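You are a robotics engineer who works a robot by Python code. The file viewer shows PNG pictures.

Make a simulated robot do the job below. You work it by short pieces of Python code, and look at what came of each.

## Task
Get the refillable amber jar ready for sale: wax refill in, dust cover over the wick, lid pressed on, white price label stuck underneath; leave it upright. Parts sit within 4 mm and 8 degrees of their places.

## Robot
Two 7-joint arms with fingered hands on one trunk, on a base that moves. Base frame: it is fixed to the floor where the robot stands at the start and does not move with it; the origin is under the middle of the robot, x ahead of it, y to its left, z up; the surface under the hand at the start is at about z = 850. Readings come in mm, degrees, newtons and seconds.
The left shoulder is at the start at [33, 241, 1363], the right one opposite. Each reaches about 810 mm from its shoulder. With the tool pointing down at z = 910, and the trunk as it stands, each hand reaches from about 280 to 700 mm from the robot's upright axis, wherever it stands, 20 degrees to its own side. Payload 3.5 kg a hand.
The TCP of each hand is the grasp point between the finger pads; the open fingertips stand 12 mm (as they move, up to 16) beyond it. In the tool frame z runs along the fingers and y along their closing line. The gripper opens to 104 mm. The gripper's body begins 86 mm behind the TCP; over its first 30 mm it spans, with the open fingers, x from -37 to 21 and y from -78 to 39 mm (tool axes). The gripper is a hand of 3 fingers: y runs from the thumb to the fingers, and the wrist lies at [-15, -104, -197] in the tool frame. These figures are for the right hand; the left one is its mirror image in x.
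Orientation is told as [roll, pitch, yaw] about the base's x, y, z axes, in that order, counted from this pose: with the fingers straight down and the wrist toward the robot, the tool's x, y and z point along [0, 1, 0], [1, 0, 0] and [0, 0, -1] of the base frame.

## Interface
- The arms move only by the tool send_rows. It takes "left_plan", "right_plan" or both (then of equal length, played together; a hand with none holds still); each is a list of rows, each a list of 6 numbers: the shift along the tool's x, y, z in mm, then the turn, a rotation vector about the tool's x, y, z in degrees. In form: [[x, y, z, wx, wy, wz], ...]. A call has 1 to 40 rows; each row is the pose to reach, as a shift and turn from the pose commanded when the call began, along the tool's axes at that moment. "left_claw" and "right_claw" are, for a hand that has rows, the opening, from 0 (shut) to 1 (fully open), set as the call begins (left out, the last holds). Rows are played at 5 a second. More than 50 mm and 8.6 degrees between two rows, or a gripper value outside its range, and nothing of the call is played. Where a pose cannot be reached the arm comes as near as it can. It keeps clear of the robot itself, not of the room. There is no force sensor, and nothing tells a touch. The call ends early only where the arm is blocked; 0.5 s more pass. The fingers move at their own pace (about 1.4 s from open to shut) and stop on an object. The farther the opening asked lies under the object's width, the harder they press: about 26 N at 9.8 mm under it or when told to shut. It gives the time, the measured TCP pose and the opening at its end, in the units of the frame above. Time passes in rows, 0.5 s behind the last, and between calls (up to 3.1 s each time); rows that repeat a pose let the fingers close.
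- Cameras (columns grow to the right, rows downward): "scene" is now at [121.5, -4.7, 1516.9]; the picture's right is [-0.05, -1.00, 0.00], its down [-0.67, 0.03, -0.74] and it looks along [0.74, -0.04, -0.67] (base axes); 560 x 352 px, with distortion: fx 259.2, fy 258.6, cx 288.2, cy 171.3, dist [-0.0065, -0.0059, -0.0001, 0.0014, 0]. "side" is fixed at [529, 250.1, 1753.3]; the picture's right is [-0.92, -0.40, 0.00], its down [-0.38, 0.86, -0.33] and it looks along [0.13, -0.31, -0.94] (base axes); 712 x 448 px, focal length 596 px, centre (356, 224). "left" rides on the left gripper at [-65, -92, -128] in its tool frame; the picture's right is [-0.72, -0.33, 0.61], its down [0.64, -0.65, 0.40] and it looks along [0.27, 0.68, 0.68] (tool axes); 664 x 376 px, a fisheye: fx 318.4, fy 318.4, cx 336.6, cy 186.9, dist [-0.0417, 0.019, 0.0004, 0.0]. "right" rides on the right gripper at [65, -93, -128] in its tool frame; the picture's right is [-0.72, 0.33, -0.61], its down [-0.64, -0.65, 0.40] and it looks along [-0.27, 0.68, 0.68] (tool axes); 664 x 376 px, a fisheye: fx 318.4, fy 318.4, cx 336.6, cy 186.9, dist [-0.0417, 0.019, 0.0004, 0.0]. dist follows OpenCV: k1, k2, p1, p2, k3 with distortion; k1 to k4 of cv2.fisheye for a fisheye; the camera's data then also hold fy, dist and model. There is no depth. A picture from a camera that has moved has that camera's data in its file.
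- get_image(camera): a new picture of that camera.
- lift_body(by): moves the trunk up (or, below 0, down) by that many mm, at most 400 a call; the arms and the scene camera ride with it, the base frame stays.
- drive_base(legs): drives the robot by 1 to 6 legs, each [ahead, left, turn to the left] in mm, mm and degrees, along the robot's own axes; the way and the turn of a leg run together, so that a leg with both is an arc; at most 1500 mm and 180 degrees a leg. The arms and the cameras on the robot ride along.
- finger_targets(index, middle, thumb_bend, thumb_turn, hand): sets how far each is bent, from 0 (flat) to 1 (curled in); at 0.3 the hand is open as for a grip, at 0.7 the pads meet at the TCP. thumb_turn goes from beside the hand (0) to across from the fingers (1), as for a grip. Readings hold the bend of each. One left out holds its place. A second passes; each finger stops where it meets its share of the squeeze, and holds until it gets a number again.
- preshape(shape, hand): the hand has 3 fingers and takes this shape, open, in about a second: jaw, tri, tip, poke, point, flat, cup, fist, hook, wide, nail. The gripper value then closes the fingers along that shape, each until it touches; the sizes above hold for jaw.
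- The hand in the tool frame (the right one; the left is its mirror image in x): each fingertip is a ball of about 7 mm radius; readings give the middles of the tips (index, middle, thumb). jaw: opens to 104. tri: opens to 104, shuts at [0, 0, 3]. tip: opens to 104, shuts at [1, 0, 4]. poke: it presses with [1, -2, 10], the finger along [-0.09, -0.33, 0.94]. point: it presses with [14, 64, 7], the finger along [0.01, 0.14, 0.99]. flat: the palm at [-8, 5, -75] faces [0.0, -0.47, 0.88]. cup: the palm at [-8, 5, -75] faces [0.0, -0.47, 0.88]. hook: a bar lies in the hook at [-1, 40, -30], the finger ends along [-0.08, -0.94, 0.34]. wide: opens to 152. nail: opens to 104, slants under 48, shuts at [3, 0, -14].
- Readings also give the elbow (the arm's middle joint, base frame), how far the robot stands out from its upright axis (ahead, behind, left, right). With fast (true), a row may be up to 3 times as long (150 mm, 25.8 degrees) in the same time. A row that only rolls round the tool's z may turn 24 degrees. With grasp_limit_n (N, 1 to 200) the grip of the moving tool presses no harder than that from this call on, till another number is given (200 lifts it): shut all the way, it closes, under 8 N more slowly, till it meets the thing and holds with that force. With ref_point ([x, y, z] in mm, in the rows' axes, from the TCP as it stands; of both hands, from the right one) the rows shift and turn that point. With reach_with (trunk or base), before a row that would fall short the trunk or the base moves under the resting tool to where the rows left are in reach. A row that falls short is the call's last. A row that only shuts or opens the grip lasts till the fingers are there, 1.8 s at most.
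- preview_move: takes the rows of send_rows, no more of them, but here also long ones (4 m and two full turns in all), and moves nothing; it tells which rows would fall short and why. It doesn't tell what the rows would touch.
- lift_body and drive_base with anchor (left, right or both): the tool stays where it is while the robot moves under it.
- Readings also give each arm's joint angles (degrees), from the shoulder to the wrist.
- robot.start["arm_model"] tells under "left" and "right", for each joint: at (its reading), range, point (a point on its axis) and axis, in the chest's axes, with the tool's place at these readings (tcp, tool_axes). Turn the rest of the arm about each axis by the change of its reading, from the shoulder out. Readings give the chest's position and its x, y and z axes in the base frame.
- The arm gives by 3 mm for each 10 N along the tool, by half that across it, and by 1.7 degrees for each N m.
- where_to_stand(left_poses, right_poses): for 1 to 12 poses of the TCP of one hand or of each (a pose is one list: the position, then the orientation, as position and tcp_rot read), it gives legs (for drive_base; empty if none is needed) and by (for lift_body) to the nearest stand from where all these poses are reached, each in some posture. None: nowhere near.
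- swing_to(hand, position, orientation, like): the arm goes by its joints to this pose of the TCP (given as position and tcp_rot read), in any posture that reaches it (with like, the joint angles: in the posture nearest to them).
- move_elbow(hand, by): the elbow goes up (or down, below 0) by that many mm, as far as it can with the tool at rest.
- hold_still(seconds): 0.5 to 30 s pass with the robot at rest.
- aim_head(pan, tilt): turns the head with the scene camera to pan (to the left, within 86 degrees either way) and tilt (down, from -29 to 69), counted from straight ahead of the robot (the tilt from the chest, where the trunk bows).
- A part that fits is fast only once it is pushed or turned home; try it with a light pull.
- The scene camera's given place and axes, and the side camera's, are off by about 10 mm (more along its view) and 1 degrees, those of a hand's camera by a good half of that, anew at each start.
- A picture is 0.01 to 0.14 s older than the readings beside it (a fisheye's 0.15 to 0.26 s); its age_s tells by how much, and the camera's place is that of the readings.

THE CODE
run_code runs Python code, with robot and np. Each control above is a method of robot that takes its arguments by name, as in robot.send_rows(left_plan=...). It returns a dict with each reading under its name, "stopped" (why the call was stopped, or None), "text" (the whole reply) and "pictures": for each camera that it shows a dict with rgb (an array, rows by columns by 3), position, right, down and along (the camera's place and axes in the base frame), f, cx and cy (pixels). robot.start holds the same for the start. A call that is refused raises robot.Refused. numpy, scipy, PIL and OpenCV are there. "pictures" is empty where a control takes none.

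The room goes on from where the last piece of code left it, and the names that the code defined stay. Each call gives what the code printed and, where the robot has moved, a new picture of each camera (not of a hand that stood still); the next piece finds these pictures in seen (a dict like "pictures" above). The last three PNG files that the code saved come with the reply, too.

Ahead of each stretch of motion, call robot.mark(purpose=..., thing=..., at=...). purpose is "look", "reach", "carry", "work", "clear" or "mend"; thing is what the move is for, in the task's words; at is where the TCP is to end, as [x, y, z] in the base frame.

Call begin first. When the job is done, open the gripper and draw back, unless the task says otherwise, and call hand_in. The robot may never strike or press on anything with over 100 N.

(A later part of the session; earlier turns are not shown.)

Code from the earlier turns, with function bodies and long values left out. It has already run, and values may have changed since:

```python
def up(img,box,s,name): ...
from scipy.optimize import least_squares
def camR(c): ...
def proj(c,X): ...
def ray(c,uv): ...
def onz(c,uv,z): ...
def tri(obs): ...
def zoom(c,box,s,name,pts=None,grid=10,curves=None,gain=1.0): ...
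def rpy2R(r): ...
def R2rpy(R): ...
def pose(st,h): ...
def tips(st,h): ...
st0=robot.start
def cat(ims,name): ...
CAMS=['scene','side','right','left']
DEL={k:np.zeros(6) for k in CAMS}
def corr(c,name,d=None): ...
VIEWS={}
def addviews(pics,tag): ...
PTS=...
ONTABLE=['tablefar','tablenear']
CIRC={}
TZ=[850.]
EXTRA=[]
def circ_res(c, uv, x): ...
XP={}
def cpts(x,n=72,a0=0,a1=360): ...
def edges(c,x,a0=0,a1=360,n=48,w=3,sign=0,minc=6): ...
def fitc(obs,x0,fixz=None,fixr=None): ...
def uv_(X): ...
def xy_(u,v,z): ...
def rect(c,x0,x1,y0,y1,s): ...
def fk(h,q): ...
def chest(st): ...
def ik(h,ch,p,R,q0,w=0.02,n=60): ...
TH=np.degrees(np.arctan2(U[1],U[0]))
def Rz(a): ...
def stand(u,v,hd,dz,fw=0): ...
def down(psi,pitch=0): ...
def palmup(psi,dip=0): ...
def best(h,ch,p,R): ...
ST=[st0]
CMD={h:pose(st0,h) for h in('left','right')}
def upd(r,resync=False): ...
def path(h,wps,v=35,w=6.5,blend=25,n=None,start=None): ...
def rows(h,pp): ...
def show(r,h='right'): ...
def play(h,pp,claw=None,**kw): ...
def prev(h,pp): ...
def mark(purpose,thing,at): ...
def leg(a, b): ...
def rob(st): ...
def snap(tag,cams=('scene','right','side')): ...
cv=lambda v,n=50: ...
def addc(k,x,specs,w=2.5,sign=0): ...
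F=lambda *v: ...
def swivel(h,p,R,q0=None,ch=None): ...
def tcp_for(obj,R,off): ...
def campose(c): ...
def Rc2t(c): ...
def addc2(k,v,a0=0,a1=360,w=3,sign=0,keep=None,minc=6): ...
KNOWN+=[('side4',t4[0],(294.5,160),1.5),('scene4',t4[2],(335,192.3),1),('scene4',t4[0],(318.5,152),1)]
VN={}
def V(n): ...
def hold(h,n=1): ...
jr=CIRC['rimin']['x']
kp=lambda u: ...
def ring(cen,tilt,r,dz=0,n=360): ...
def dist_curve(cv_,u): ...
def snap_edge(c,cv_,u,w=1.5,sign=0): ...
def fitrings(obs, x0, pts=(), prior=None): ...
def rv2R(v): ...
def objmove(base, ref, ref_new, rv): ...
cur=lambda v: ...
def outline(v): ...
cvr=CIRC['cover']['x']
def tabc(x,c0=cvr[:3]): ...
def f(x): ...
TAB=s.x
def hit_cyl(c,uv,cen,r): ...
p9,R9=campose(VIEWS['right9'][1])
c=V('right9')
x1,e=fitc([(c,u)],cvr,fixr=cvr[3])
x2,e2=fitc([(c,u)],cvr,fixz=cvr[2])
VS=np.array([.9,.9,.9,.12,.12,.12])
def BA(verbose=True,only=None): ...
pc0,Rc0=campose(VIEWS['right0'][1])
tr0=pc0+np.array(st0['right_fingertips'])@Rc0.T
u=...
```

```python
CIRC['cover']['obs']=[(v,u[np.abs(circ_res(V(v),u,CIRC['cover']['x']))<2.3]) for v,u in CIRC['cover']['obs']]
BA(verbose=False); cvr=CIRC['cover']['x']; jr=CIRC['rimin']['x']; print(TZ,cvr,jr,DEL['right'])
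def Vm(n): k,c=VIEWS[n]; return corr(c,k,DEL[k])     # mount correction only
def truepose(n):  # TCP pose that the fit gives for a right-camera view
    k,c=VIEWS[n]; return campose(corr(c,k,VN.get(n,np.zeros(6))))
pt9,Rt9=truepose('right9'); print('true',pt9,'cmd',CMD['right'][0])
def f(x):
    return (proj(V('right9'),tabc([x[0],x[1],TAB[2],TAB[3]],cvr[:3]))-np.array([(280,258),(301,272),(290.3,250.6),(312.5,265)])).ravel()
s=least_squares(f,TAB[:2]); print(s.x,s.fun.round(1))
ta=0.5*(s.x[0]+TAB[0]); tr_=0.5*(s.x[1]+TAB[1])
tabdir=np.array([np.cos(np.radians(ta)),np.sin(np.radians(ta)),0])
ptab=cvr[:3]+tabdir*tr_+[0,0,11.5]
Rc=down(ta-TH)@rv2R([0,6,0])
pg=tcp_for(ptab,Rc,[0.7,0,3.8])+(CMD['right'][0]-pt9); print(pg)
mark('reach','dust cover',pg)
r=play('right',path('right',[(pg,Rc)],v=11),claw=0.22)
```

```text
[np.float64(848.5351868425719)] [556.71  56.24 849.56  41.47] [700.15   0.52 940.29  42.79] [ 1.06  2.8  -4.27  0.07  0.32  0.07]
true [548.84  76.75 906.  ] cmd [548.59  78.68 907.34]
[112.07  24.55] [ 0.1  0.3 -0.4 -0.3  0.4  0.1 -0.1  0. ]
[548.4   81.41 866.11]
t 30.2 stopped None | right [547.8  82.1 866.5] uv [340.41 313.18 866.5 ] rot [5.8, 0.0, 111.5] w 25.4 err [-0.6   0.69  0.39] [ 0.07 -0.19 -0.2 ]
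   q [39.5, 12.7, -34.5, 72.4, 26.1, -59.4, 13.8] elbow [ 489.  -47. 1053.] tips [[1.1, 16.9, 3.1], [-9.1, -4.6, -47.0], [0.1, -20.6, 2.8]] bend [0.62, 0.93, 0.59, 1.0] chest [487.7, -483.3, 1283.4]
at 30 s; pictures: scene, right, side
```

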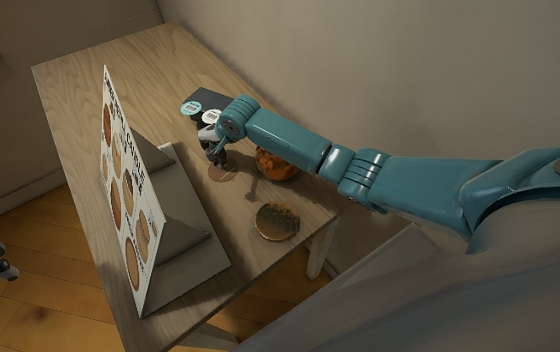

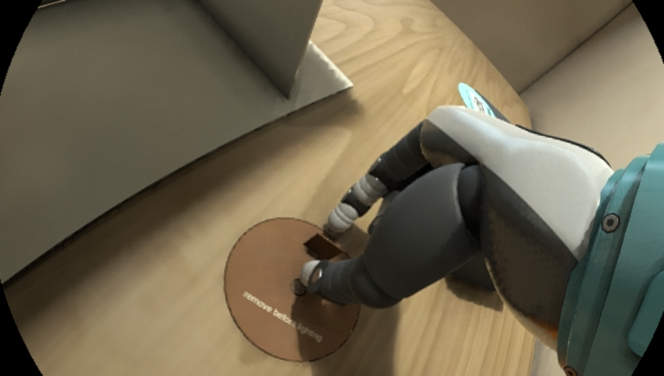

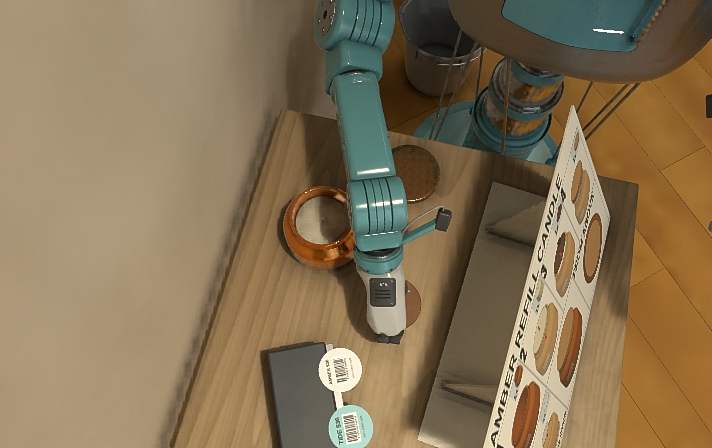

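```python
snap('10')
c=V('right10'); p10,R10=campose(VIEWS['right10'][1])
u=edges(c,cvr,n=120,w=6,sign=1); u=u[(u[:,0]<305)|(u[:,1]>325)]
x1,e=fitc([(c,u)],cvr,fixr=cvr[3]); u=u[np.abs(circ_res(c,u,x1))<1.5]; x1,e=fitc([(c,u)],cvr,fixr=cvr[3]); print(x1,e,p10)
tb=tabc([ta,tr_,TAB[2],TAB[3]],x1[:3]); print('tab in tool',(tb-p10)@R10)
tp=p10+np.array(ST[0]['right_fingertips'])@R10.T
zoom(c,(215,180,385,370),6,'a.png',curves=[proj(c,cpts(x1,80))],pts=list(proj(c,tb))+list(proj(c,tp[[0,2]])),gain=1.3)
```

```text
[556.46  56.41 850.71  41.47] 0.22028071347664946 [547.81  82.21 866.14]
tab in tool [[ 8.57 -2.62 16.38]
 [-8.74 -2.56 14.62]
 [10.35 -2.63 -1.01]
 [-6.96 -2.57 -2.77]]
at 30 s; pictures: a.png
```

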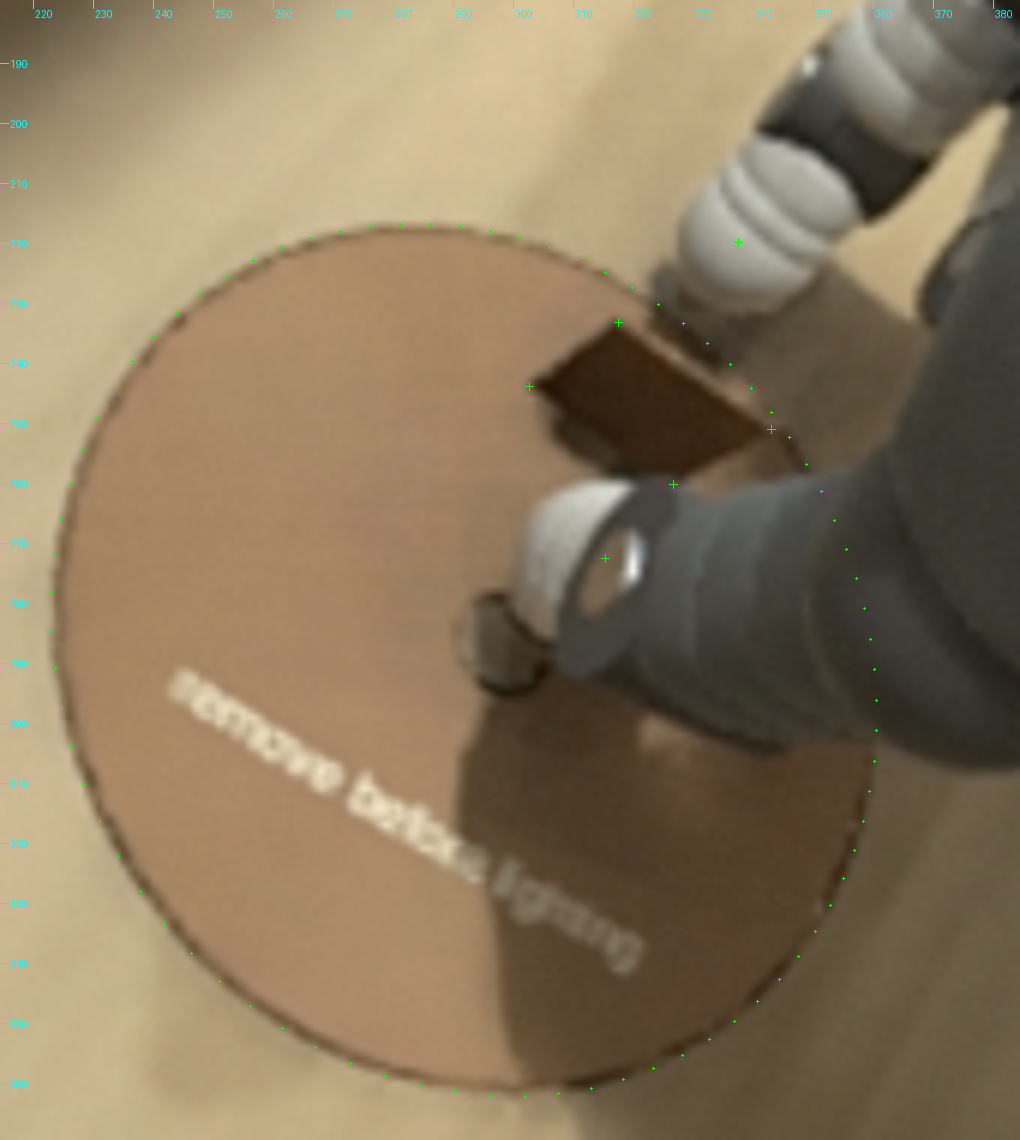

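```python
p,R=CMD['right']; pg=p+[0,0,-1.5]
mark('reach','dust cover',pg)
r=play('right',[(pg,R)]*4,claw=0.0,grasp_limit_n=12)
```

```text
t 31.6 stopped None | right [548.4  81.7 862.9] uv [340.92 312.68 862.9 ] rot [5.9, -0.1, 111.5] w 0.0 err [ 0.    0.29 -1.71] [ 0.13 -0.06 -0.2 ]
   q [39.5, 12.7, -34.5, 72.0, 26.2, -59.0, 13.5] elbow [ 489.  -49. 1054.] tips [[2.4, 4.3, 4.5], [-9.5, -4.1, -47.8], [0.0, -8.8, 3.3]] bend [0.68, 0.93, 0.7, 1.0] chest [487.8, -483.2, 1283.4]
at 32 s; pictures: scene, right, side
```

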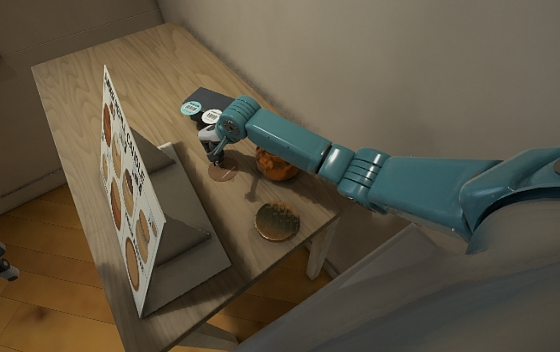

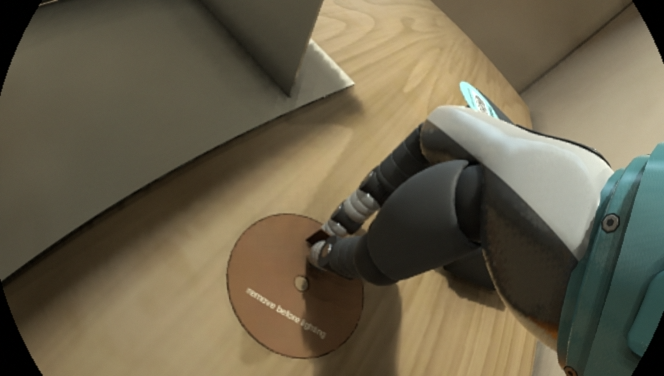

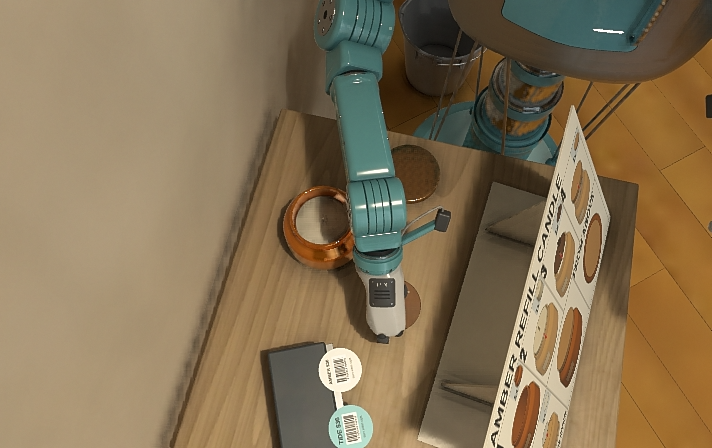

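```python
snap('11'); c=V('right11'); p11,R11=campose(VIEWS['right11'][1])
u=edges(c,cvr,n=120,w=7,sign=1); u=u[(u[:,0]<305)|(u[:,1]>325)]
x1,e=fitc([(c,u)],cvr,fixr=cvr[3]); u=u[np.abs(circ_res(c,u,x1))<1.5]; x1,e=fitc([(c,u)],cvr,fixr=cvr[3]); offc=R11.T@(x1[:3]-p11); print(x1,e,'in tool',offc)
wick=np.array([*onz(V('side9'),(322.6,218),929)[0]]); print('wick',wick,'jar',jr)
def textdir(v,a,b,z):
    X=onz(V(v),[a,b],z); d=X[1]-X[0]; return np.degrees(np.arctan2(d[1],d[0]))+90
print('tab bearing by text before/after',textdir('right10',(243,293),(321,339),850),textdir('right11',(247,289.5),(325,336),850))
psi_end=0
Re=down(psi_end)@rv2R([0,6,0])
aim=np.array([(wick[0]+jr[0])/2,(wick[1]+jr[1])/2,951])
pe=tcp_for(aim,Re,offc); p,R=CMD['right']
pp=path('right',[(p+[0,0,60],R),(p+[25,-12,112],down(90)@rv2R([0,6,0])),(pe+[-25,8,10],down(12)@rv2R([0,6,0])),(pe,Re)],v=30,w=7,blend=25)
for q_,R_ in pp: print((q_+R_@offc).round(0),end=' ')
r=prev('right',pp)
```

```text
[556.43  58.44 850.97  41.47] 0.17245428290066211 in tool [  0.17 -25.18  13.41]
wick [698.46  -0.52 929.  ] jar [700.15   0.52 940.29  42.79]
tab bearing by text before/after 111.8552022321117 111.76428662386915
[556.  57. 861.] [556.  57. 881.] [558.  56. 910.] [566.  51. 937.] [577.  44. 960.] [585.  39. 963.] [593.  34. 963.] [601.  29. 963.] [610.  25. 962.] [618.  21. 962.] [627.  17. 962.] [635.  14. 962.] [644.  11. 962.] [654.   8. 961.] [663.   6. 961.] [673.   3. 961.] [686.   2. 957.] [695.   1. 953.] [699.  -0. 951.] 19 every row is in reach
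right fingertips at the last pose, as now bent (base frame): [[727.0, 6.0, 960.0], [722.0, -11.0, 1011.0], [715.0, 2.0, 961.0]]
at 32 s; pictures: scene, side
```

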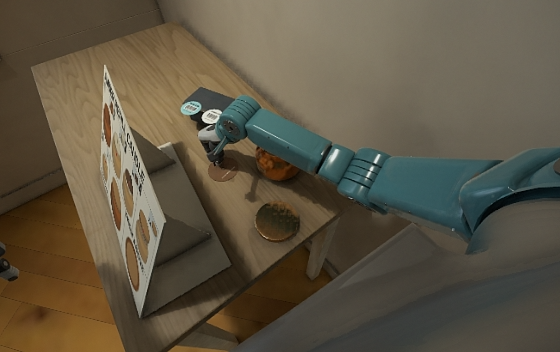

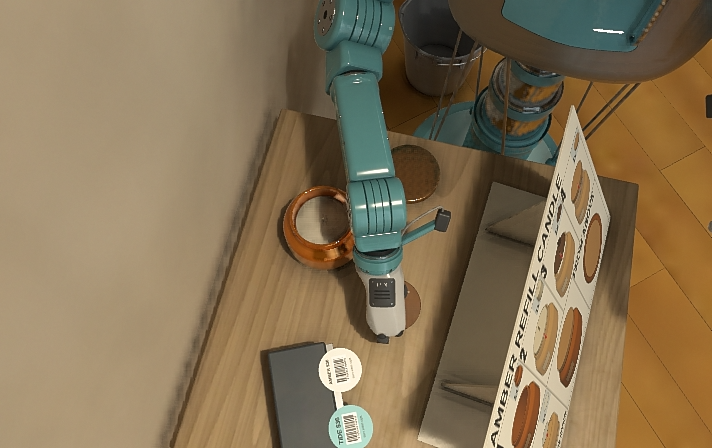

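```python
mark('carry','dust cover',pe); r=play('right',pp)
```

```text
t 35.9 stopped None | right [724.6   3.  962.8] uv [500.1  203.58 962.8 ] rot [5.6, 0.0, 10.4] w 0.0 err [ 0.24  0.01 -1.52] [-0.39 -0.07  0.04]
   q [29.8, -2.7, -9.1, 98.8, -40.4, -115.5, 75.1] elbow [ 421.  -76. 1023.] tips [[1.6, 2.5, 3.9], [-8.9, -1.4, -58.2], [-0.5, -6.7, 3.0]] bend [0.7, 1.0, 0.7, 1.0] chest [487.8, -483.1, 1283.6]
at 36 s; pictures: scene, right, side
```

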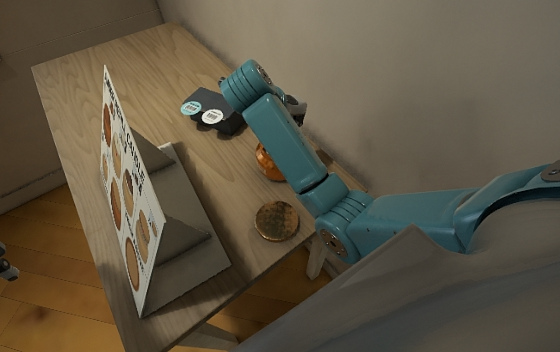

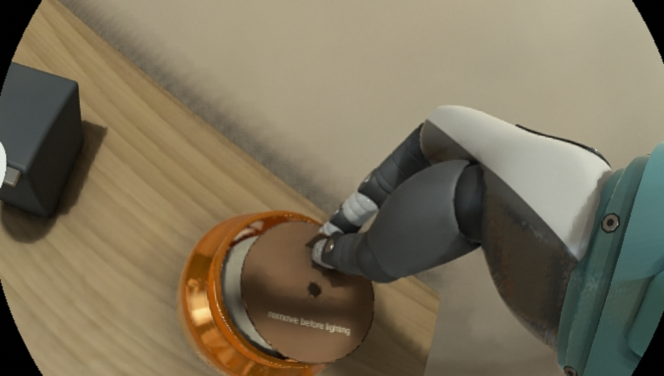

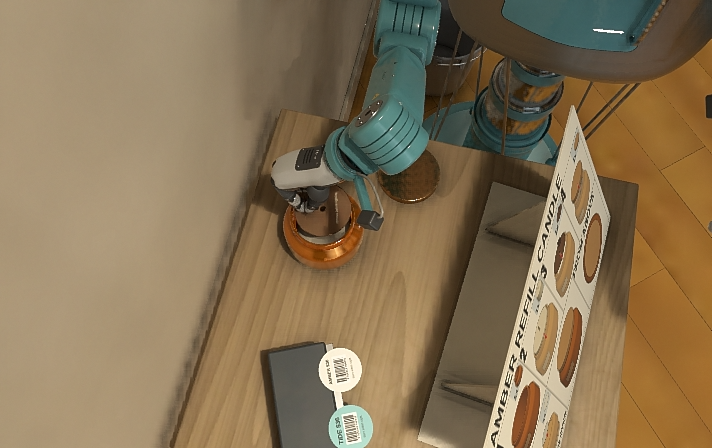

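```python
snap('12')
zoom(V('right12'),(175,190,390,376),5.5,'a.png',gain=1.4,curves=[proj(V('right12'),cpts(jr,70))])
zoom(V('side12'),(275,165,375,275),9,'b.png',gain=1.4,grid=5,curves=[proj(V('side12'),cpts(jr,50))])
```

```text
at 36 s; pictures: a.png, b.png
```

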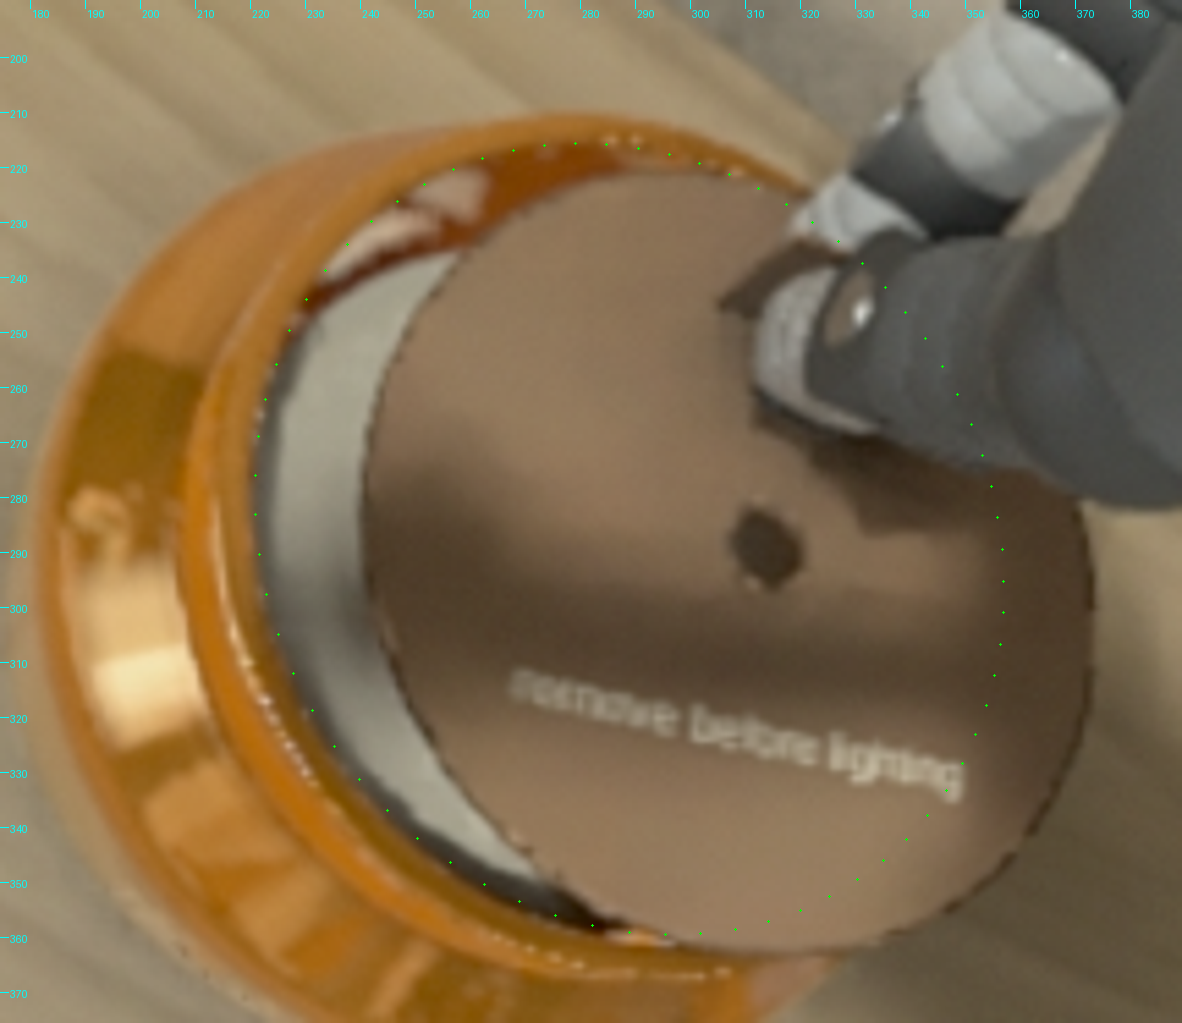

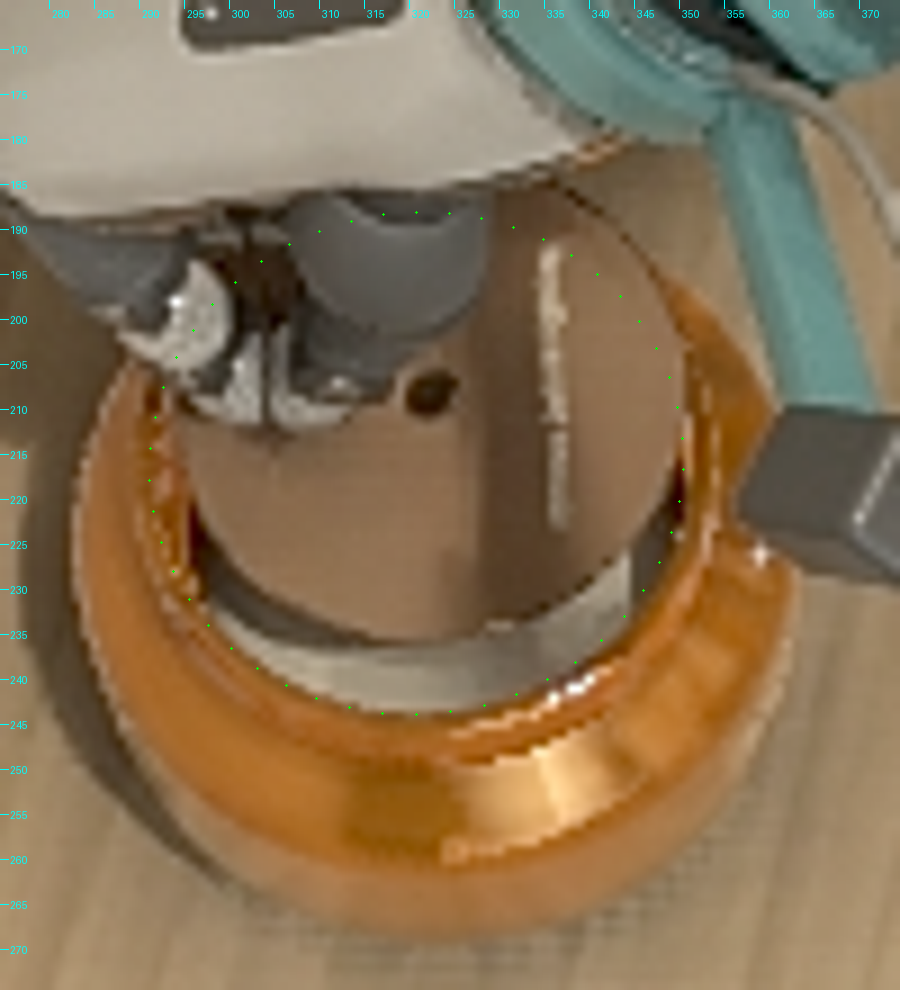

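```python
ob=[('right12',41.3,0,[(258,236),(268,228),(280,222.5),(296,220.4),(308,222),(248,250),(242,267),(240.3,285),(242.5,303),(248,318),(257,333),(270,347),(283,356.5),(305,362.5),(320,362.7),(335,360),(348,353.5),(359,344),(367,331),(372,316),(373.5,300),(371.5,286)]),
('side12',41.3,0,[(336.5,185),(343,189.5),(347.5,195.5),(350.5,204),(350.6,214),(347.5,222),(342,228.5),(334,233.5),(325,236),(315,235.5),(306,232),(299,226),(295,218)])]
wp=[('right12',(0,0,0),(313.8,289.2)),('side12',(0,0,0),(322.4,208))]
x,e,sd=fitrings(ob,[699,-3,950,.1,.1],wp); print(x,e,sd)
ob2=[(v,rr,dz,snap_edge(V(v),proj(V(v),ring(x[:3],x[3:],rr,dz)),u,w=1.2)) for v,rr,dz,u in ob]
x2,e,sd=fitrings(ob2,x,wp); print(x2,e,sd)
for v,rr,dz,u in ob: print(v,dz,dist_curve(proj(V(v),ring(x[:3],x[3:],rr,dz)),u).round(1))
xr,e,sd=fitrings(ob[:1],x,wp[:1]); print('hand only',xr,e,sd)
ur=np.array([(252,222.5),(262,218),(275,215.6),(288,216.5),(240,231),(231,243),(224,258),(220.6,275),(221,293),(225,309),(233,325),(245,339),(260,351),(272,356.3)])
ur=snap_edge(V('right12'),proj(V('right12'),cpts(jr,360)),ur,w=2); print('rim by hand cam',*fitc([(V('right12'),ur)],jr,fixz=jr[2],fixr=jr[3]),jr)
print('text bearing',textdir('right12',(268,313.5),(349,331.5),x[2]),textdir('side12',(336.7,223),(335.6,192),x[2]))
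xc12=x.copy(); p12,R12=campose(VIEWS['right12'][1]); print(p12,R12.T@(x[:3]-p12))
```

```text
[700.8   -6.91 950.04  -0.63   0.88] 0.3451348859580726 [0.21 0.14 0.43 0.49 0.61]
[701.2   -6.92 949.55  -1.39   0.53] 0.49638588476140244 [0.22 0.14 0.4  0.51 0.64]
right12 0 [-0.2 -0.4 -0.4  0.2  0.8  0.1  0.4  0.4  0.   0.  -0.1 -0.4 -1.1  0.3  0.8  0.3  0.1 -0.3  0.  -0.  -0.2  0.2]
side12 0 [-0.1 -0.2  0.   0.2 -0.2 -0.3 -0.2 -0.1 -0.1 -0.1 -0.2 -0.2  0.2]
hand only [700.85  -6.92 949.98  -0.63   0.86] 0.40038079416927014 [0.22 0.15 0.45 0.54 0.63]
rim by hand cam [699.46   0.77 940.29  42.79] 0.5896858740318611 [700.15   0.52 940.29  42.79]
text bearing 27.813644224633478 26.611906842372278
[723.83   3.6  962.88] [ -7.36 -24.59  12.13]
at 36 s; pictures: none, as the robot has not moved
```

```python
c=V('right12')
grid=[proj(c,p12+np.array([[2,y,z] for y in np.arange(0,45,1.)])@R12.T) for z in(4,-6,-16,-26,-36)]+[proj(c,p12+np.array([[2,y,z] for z in np.arange(4,-50,-1.)])@R12.T) for y in(0,10,20,30,40)]
cat([zoom(c,(300,130,430,260),7,None,gain=1.5,curves=grid),zoom(c,(300,130,430,260),7,None,gain=1.5)],'a.png')
base12=CMD['right']; tl_=np.array([xc12[3],xc12[4],0])
for a in(-18,-14,-11):
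    w1=objmove(base12,xc12[:3],[699.7,0.5,946],-tl_+[0,0,a]); w2=objmove(base12,xc12[:3],[699.7,0.5,925],-tl_+[0,0,a])
    print(a,swivel('right',*w1)); prev('right',path('right',[w1,w2],v=8,w=4,blend=3))
```

```text
-18 ([34.0, -13.0, 1.0, 89.0, -57.0, -114.0, 84.0], [367.0, -56.0, 1043.0], 'range', [[367.0, -56.0, 1043.0], [325.0, -55.0, 1057.0]])
9 every row is in reach
right fingertips at the last pose, as now bent (base frame): [[728.0, 5.0, 936.0], [719.0, -12.0, 997.0], [718.0, 4.0, 937.0]]
-14 ([33.0, -11.0, -2.0, 91.0, -53.0, -115.0, 82.0], [378.0, -60.0, 1038.0], 'range', [[378.0, -60.0, 1038.0], [328.0, -60.0, 1052.0]])
8 every row is in reach
right fingertips at the last pose, as now bent (base frame): [[727.0, 7.0, 936.0], [720.0, -11.0, 997.0], [718.0, 5.0, 936.0]]
-11 ([33.0, -9.0, -4.0, 92.0, -50.0, -115.0, 81.0], [387.0, -63.0, 1034.0], 'range', [[387.0, -63.0, 1034.0], [324.0, -63.0, 1052.0]])
8 every row is in reach
right fingertips at the last pose, as now bent (base frame): [[727.0, 8.0, 936.0], [721.0, -10.0, 997.0], [718.0, 6.0, 937.0]]
at 36 s; pictures: scene, side, a.png
```

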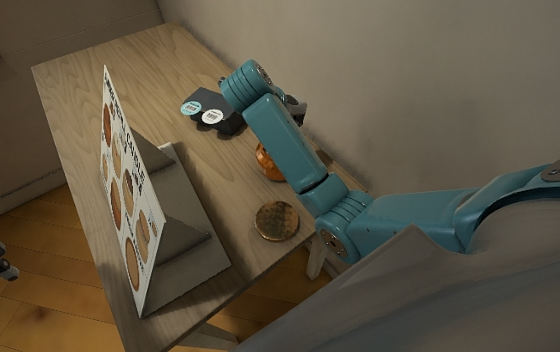

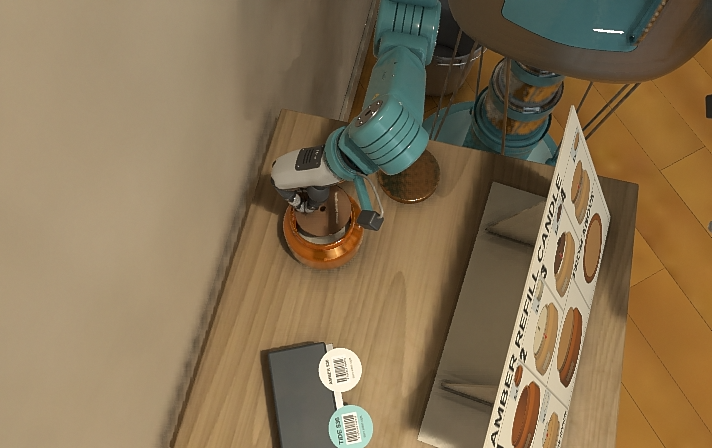

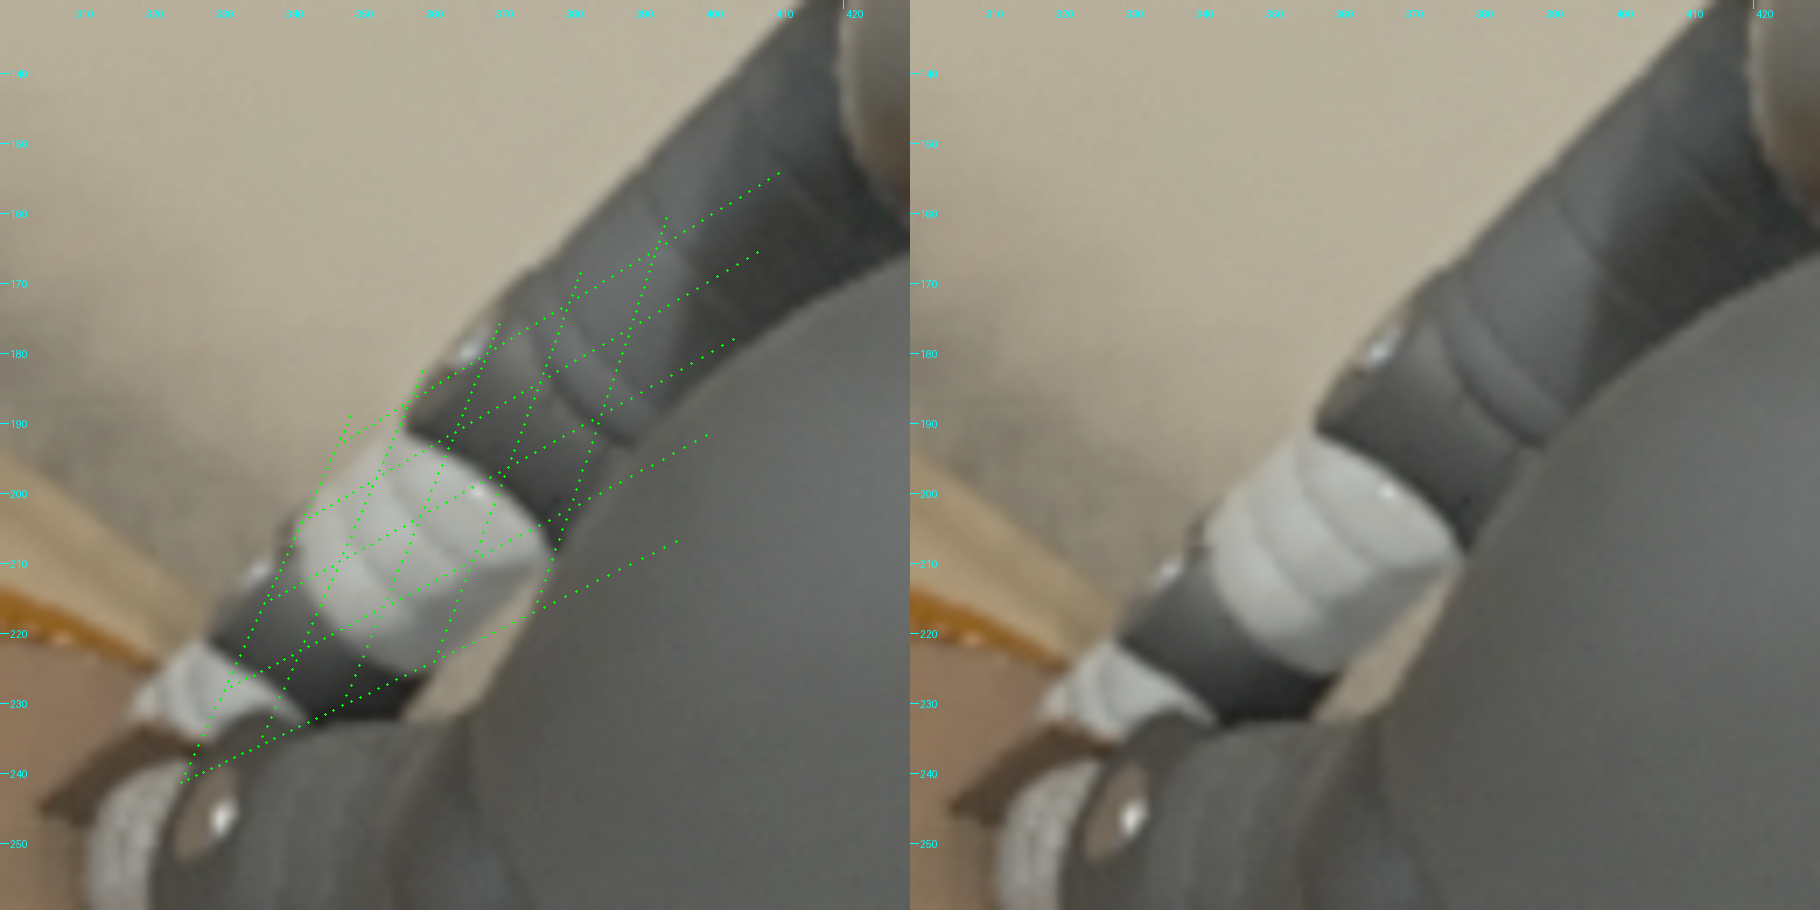

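```python
w1=objmove(base12,xc12[:3],[699.7,0.5,945],-tl_+[0,0,-16])
mark('carry','dust cover',w1[0]); r=play('right',path('right',[w1],v=8,w=5))
snap('13')
def refit_cover(tag,x0,ob_prev,prevtag):
    c=V('right'+tag); cv_=proj(c,ring(x0[:3],x0[3:],41.3))
    return c,cv_
cur=lambda v:[proj(V(v),cpts(jr,60))]
zoom(V('right13'),(175,190,390,376),5.5,'a.png',gain=1.4,curves=cur('right13'))
zoom(V('side13'),(275,165,375,275),9,'b.png',gain=1.4,grid=5,curves=cur('side13'))
```

```text
t 37.5 stopped None | right [724.    3.7 958.3] uv [499.64 204.37 958.3 ] rot [6.3, -0.7, -5.8] w 0.0 err [-0.83  0.31 -1.43] [-0.27  0.23 -0.16]
   q [33.7, -10.8, -2.1, 89.8, -52.8, -115.9, 84.6] elbow [ 381.  -58. 1038.] tips [[1.6, 2.5, 3.9], [-8.9, -1.4, -58.2], [-0.5, -6.7, 3.0]] bend [0.7, 1.0, 0.7, 1.0] chest [487.7, -483.1, 1283.5]
at 38 s; pictures: scene, right, side, a.png, b.png
```

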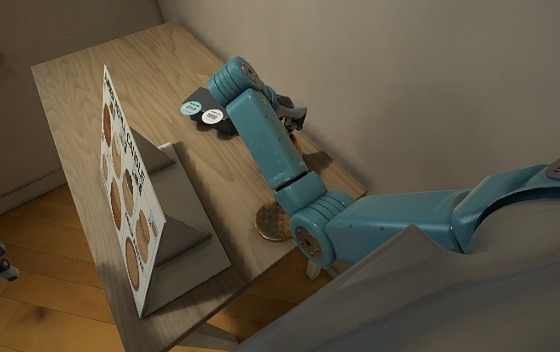

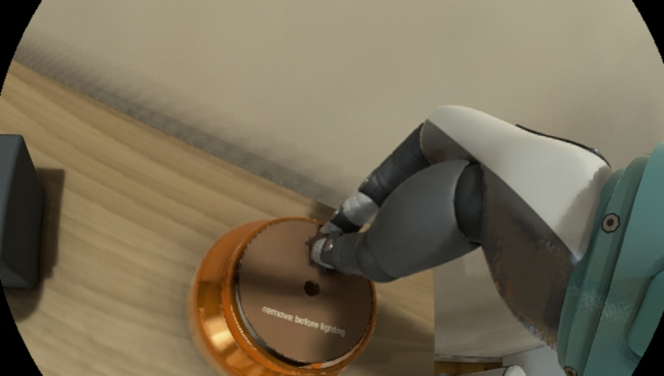

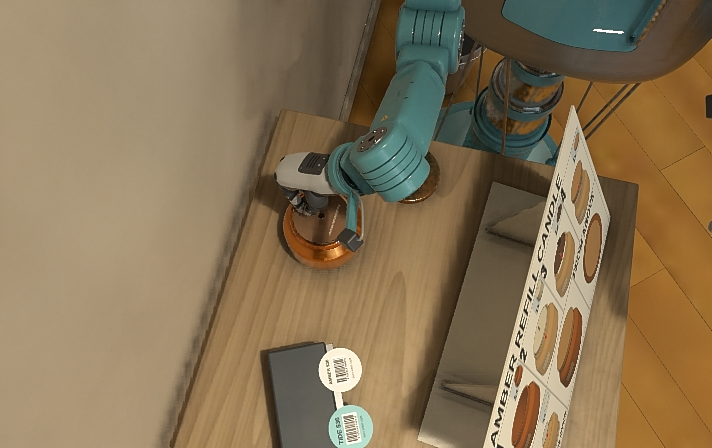

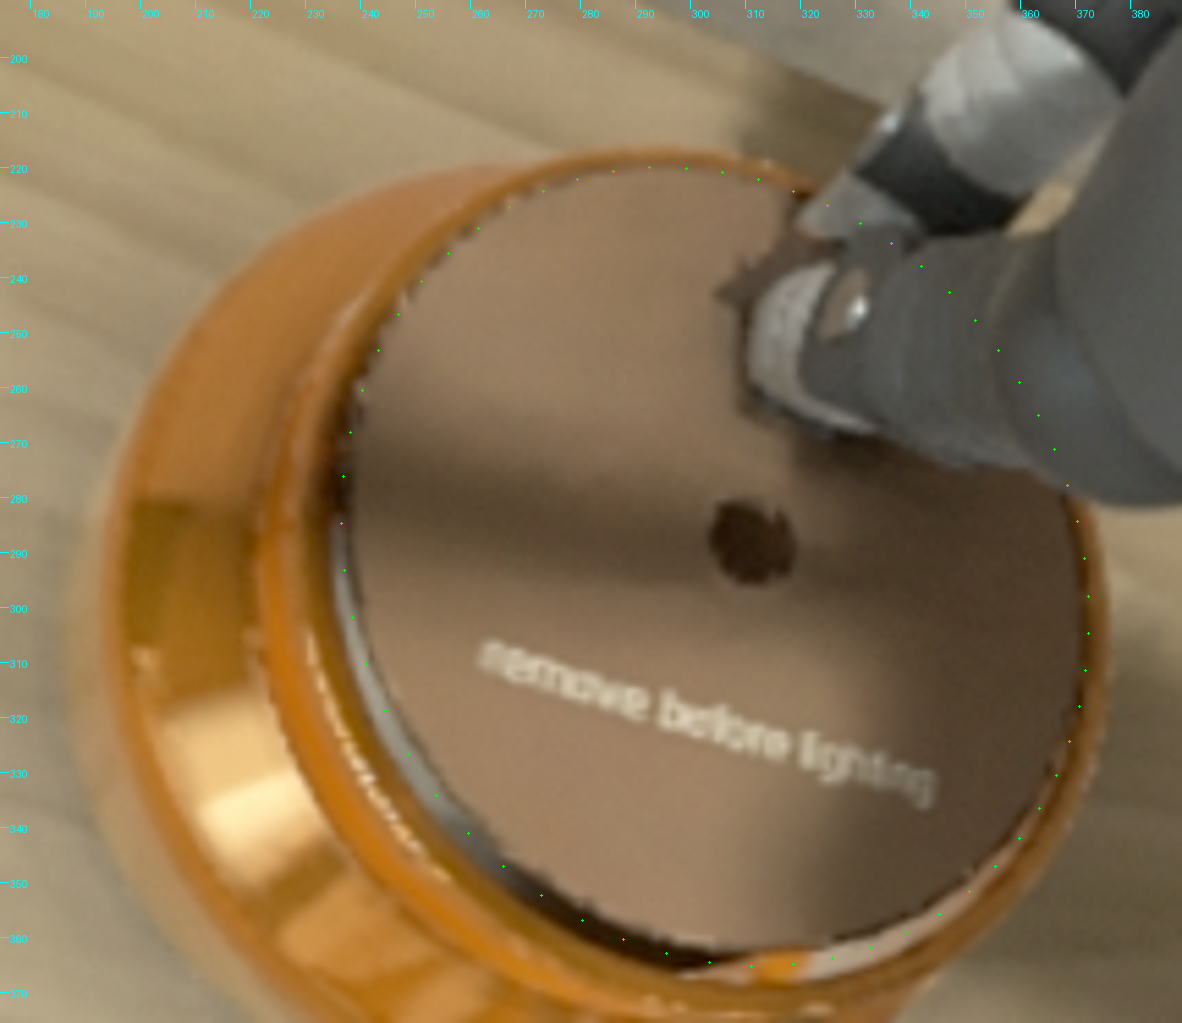

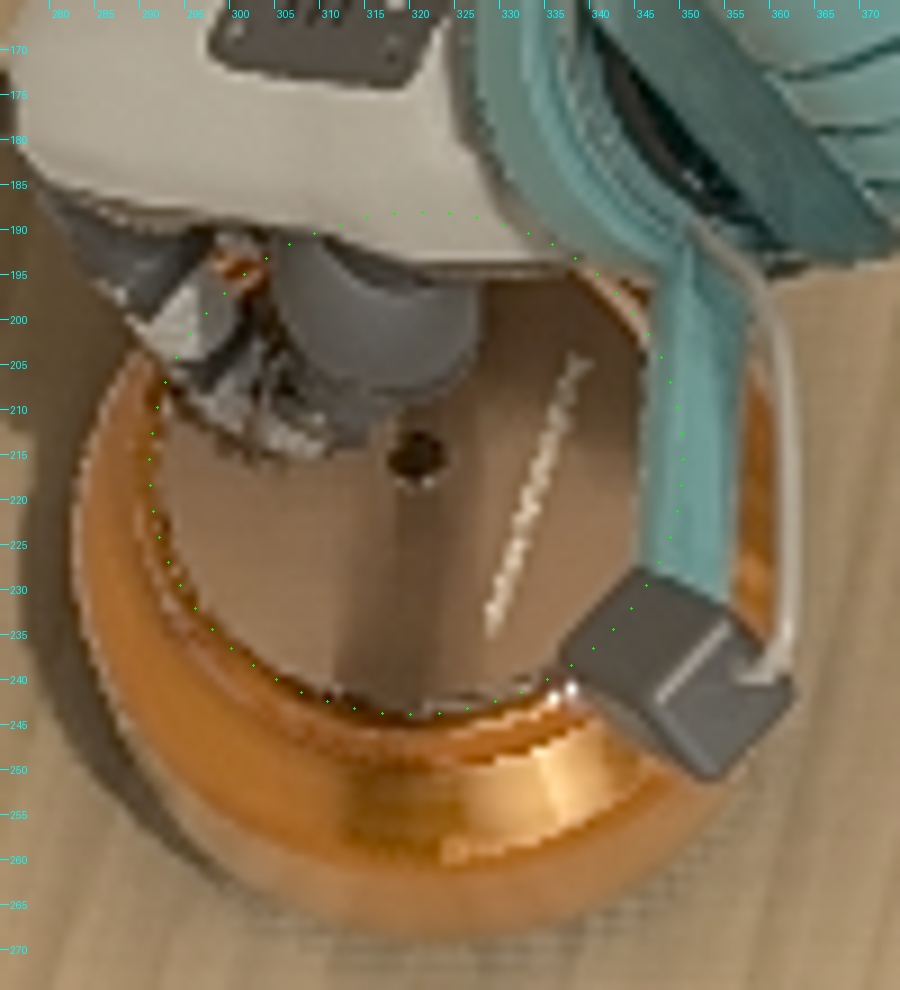

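```python
ob=[('right13',41.3,0,[(255.5,235.5),(266,227.5),(280,221.8),(294,219.8),(308,221.3),(246,249),(240,266),(238.4,285),(240.7,303),(246.5,318),(255,333),(268,347),(283,357),(305,362.3),(320,362),(335,358.7),(348,351.5),(359,341),(366,329),(370,315),(371,300),(369,286)]),
('side13',41.3,0,[(292.3,213),(293.5,223),(297.5,231.5),(304,238),(312,242),(320,243),(329,241.3),(340,197),(345,203)])]
wp=[('right13',(0,0,0),(311.2,288)),('side13',(0,0,0),(320.7,215.2))]
x,e,sd=fitrings(ob,[699,0,945,.1,.1],wp); print(x,e,sd)
xr,e,sd=fitrings(ob[:1],x,wp[:1]); print('hand only',xr,e,sd)
# rim outer edge in the hand picture
ur=np.array([(240,238),(252,227.5),(268,219.5),(285,216.3),(302,216.3),(316,219.5),(374,285),(376.5,302),(375,320),(369,337),(360,351)])
print('rim outer by hand cam',*fitc([(V('right13'),ur)],[jr[0],jr[1],jr[2]-1,47],fixz=jr[2]-1))
ur=np.array([(236,268),(234.7,285),(236,302),(242,320),(251,336),(263,349),(280,360.5),(298,366.3),(316,368),(335,364)])
print('rim inner by hand cam',*fitc([(V('right13'),ur)],jr,fixz=jr[2],fixr=jr[3]))
print('side hole',onz(V('side13'),(320.7,215.2),x[2]),'bearing',textdir('side13',(329,235),(339,204),x[2]))
p13,R13=campose(VIEWS['right13'][1]); print(p13,R13.T@(x[:3]-p13)); xc13=x.copy()
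```

```text
[699.09   2.23 944.     0.92   0.67] 0.5023916606395016 [0.22 0.17 0.43 0.47 0.68]
hand only [699.1    2.3  944.     0.72   0.86] 0.4503908733545138 [0.22 0.17 0.42 0.48 0.67]
rim outer by hand cam [698.45   1.24 939.29  47.44] 0.5913841633389326
rim inner by hand cam [698.29   0.89 940.29  42.79] 0.34230628597987345
side hole [[699.71   1.22 944.  ]] bearing 7.795418593207941
[724.06   4.66 957.65] [ -6.38 -24.76  12.74]
at 38 s; pictures: none, as the robot has not moved
```

```python
p,R=CMD['right']
pp=path('right',[(p+[-0.3,-1.0,-1.5],R),(p+[-0.5,-1.1,-17.5],R)],v=4.5,blend=2)
mark('carry','dust cover',pp[-1][0]); r=play('right',pp)
snap('14')
zoom(V('right14'),(195,170,410,376),5,'a.png',gain=1.4)
zoom(V('side14'),(275,165,375,275),9,'b.png',gain=1.4,grid=5,pts=proj(V('side14'),[wick]))
```

```text
t 39.1 stopped None | right [724.2   1.8 942.3] uv [499.49 202.47 942.3 ] rot [6.2, -0.8, -5.6] w 0.0 err [-0.13 -0.49  0.07] [-0.38  0.14  0.04]
   q [32.3, -9.8, -3.1, 88.5, -50.7, -114.8, 87.3] elbow [ 383.  -66. 1034.] tips [[1.6, 2.5, 3.9], [-8.9, -1.4, -58.2], [-0.5, -6.7, 3.0]] bend [0.7, 1.0, 0.7, 1.0] chest [487.9, -483.1, 1283.3]
at 39 s; pictures: scene, right, side, a.png, b.png
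```

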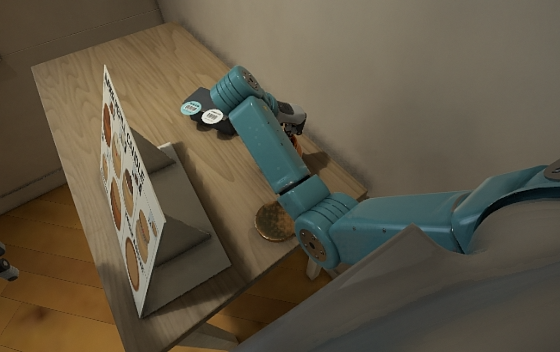

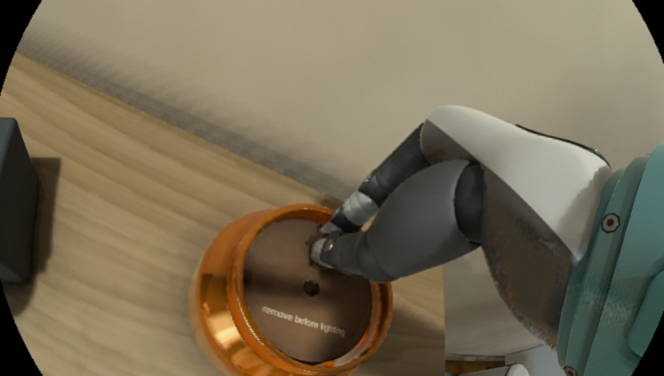

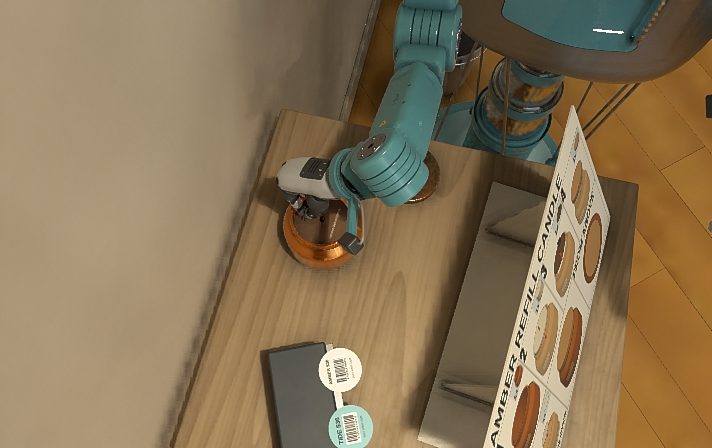

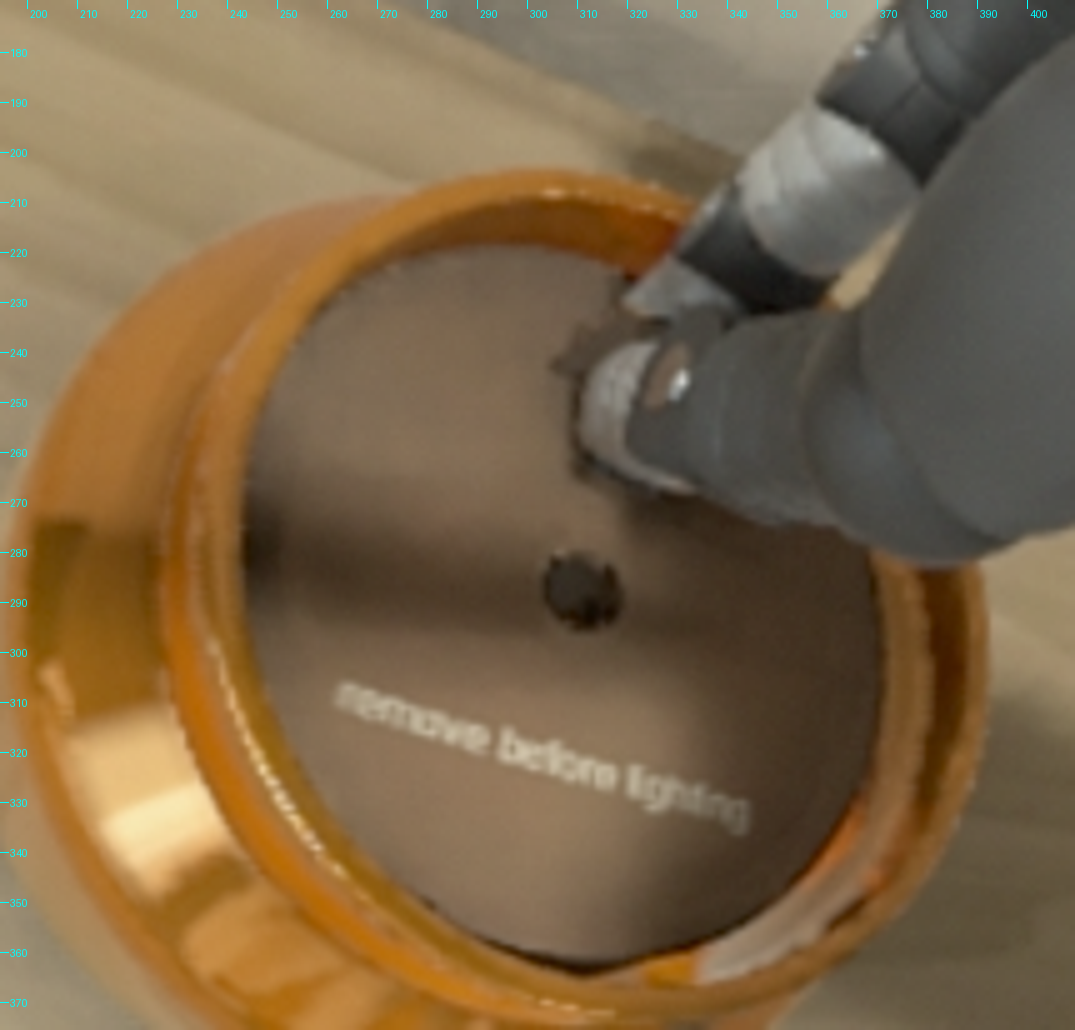

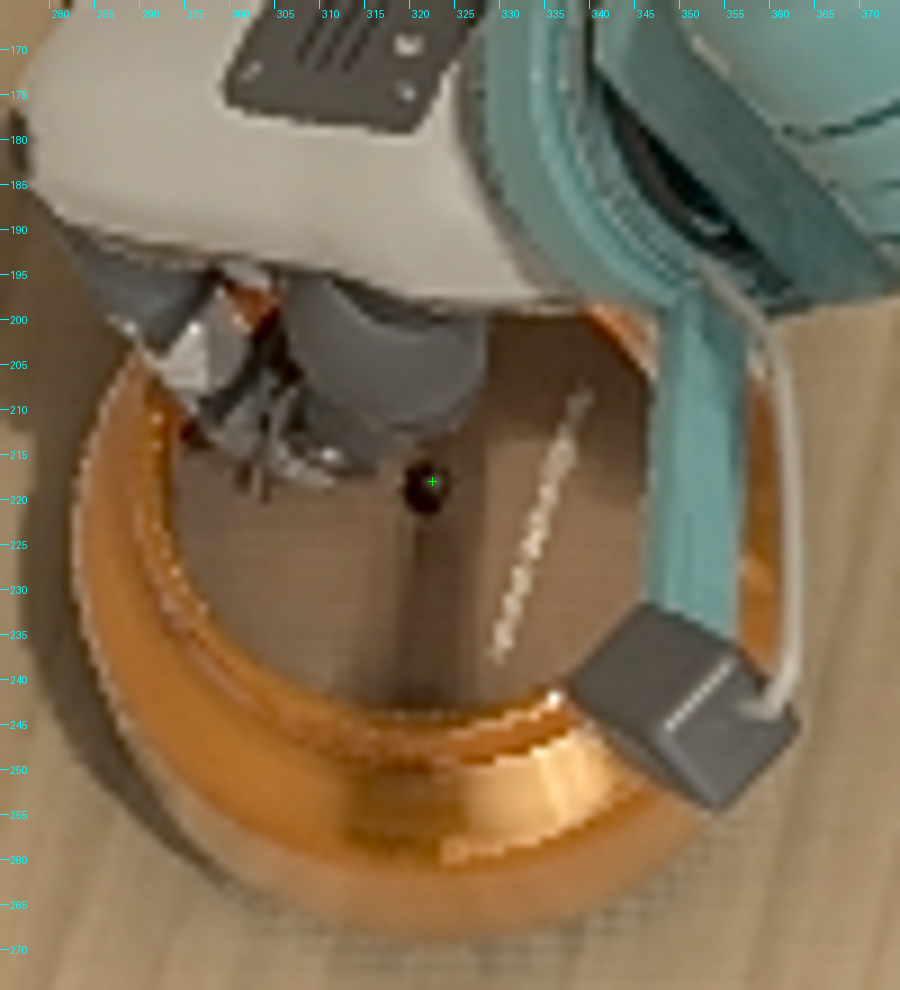

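```python
mark('clear','dust cover',CMD['right'][0])
r=upd(robot.finger_targets(thumb_bend=0.63,hand='right')); show(r)
snap('15')
zoom(V('right15'),(195,170,410,376),5,'a.png',gain=1.4)
zoom(V('side15'),(275,165,375,275),9,'b.png',gain=1.4,grid=5)
```

```text
t 40.3 stopped None | right [724.3   1.8 942.7] uv [499.59 202.45 942.7 ] rot [6.2, -0.8, -5.6] w 5.0 err [-0.03 -0.49  0.47] [-0.38  0.14  0.04]
   q [32.4, -9.8, -3.1, 88.5, -50.7, -114.8, 87.3] elbow [ 383.  -62. 1035.] tips [[2.2, 4.5, 4.2], [-8.9, -1.4, -58.2], [0.3, -16.2, 3.4]] bend [0.69, 1.0, 0.68, 1.0] chest [487.8, -483.1, 1283.3]
at 40 s; pictures: scene, right, side, a.png, b.png
```

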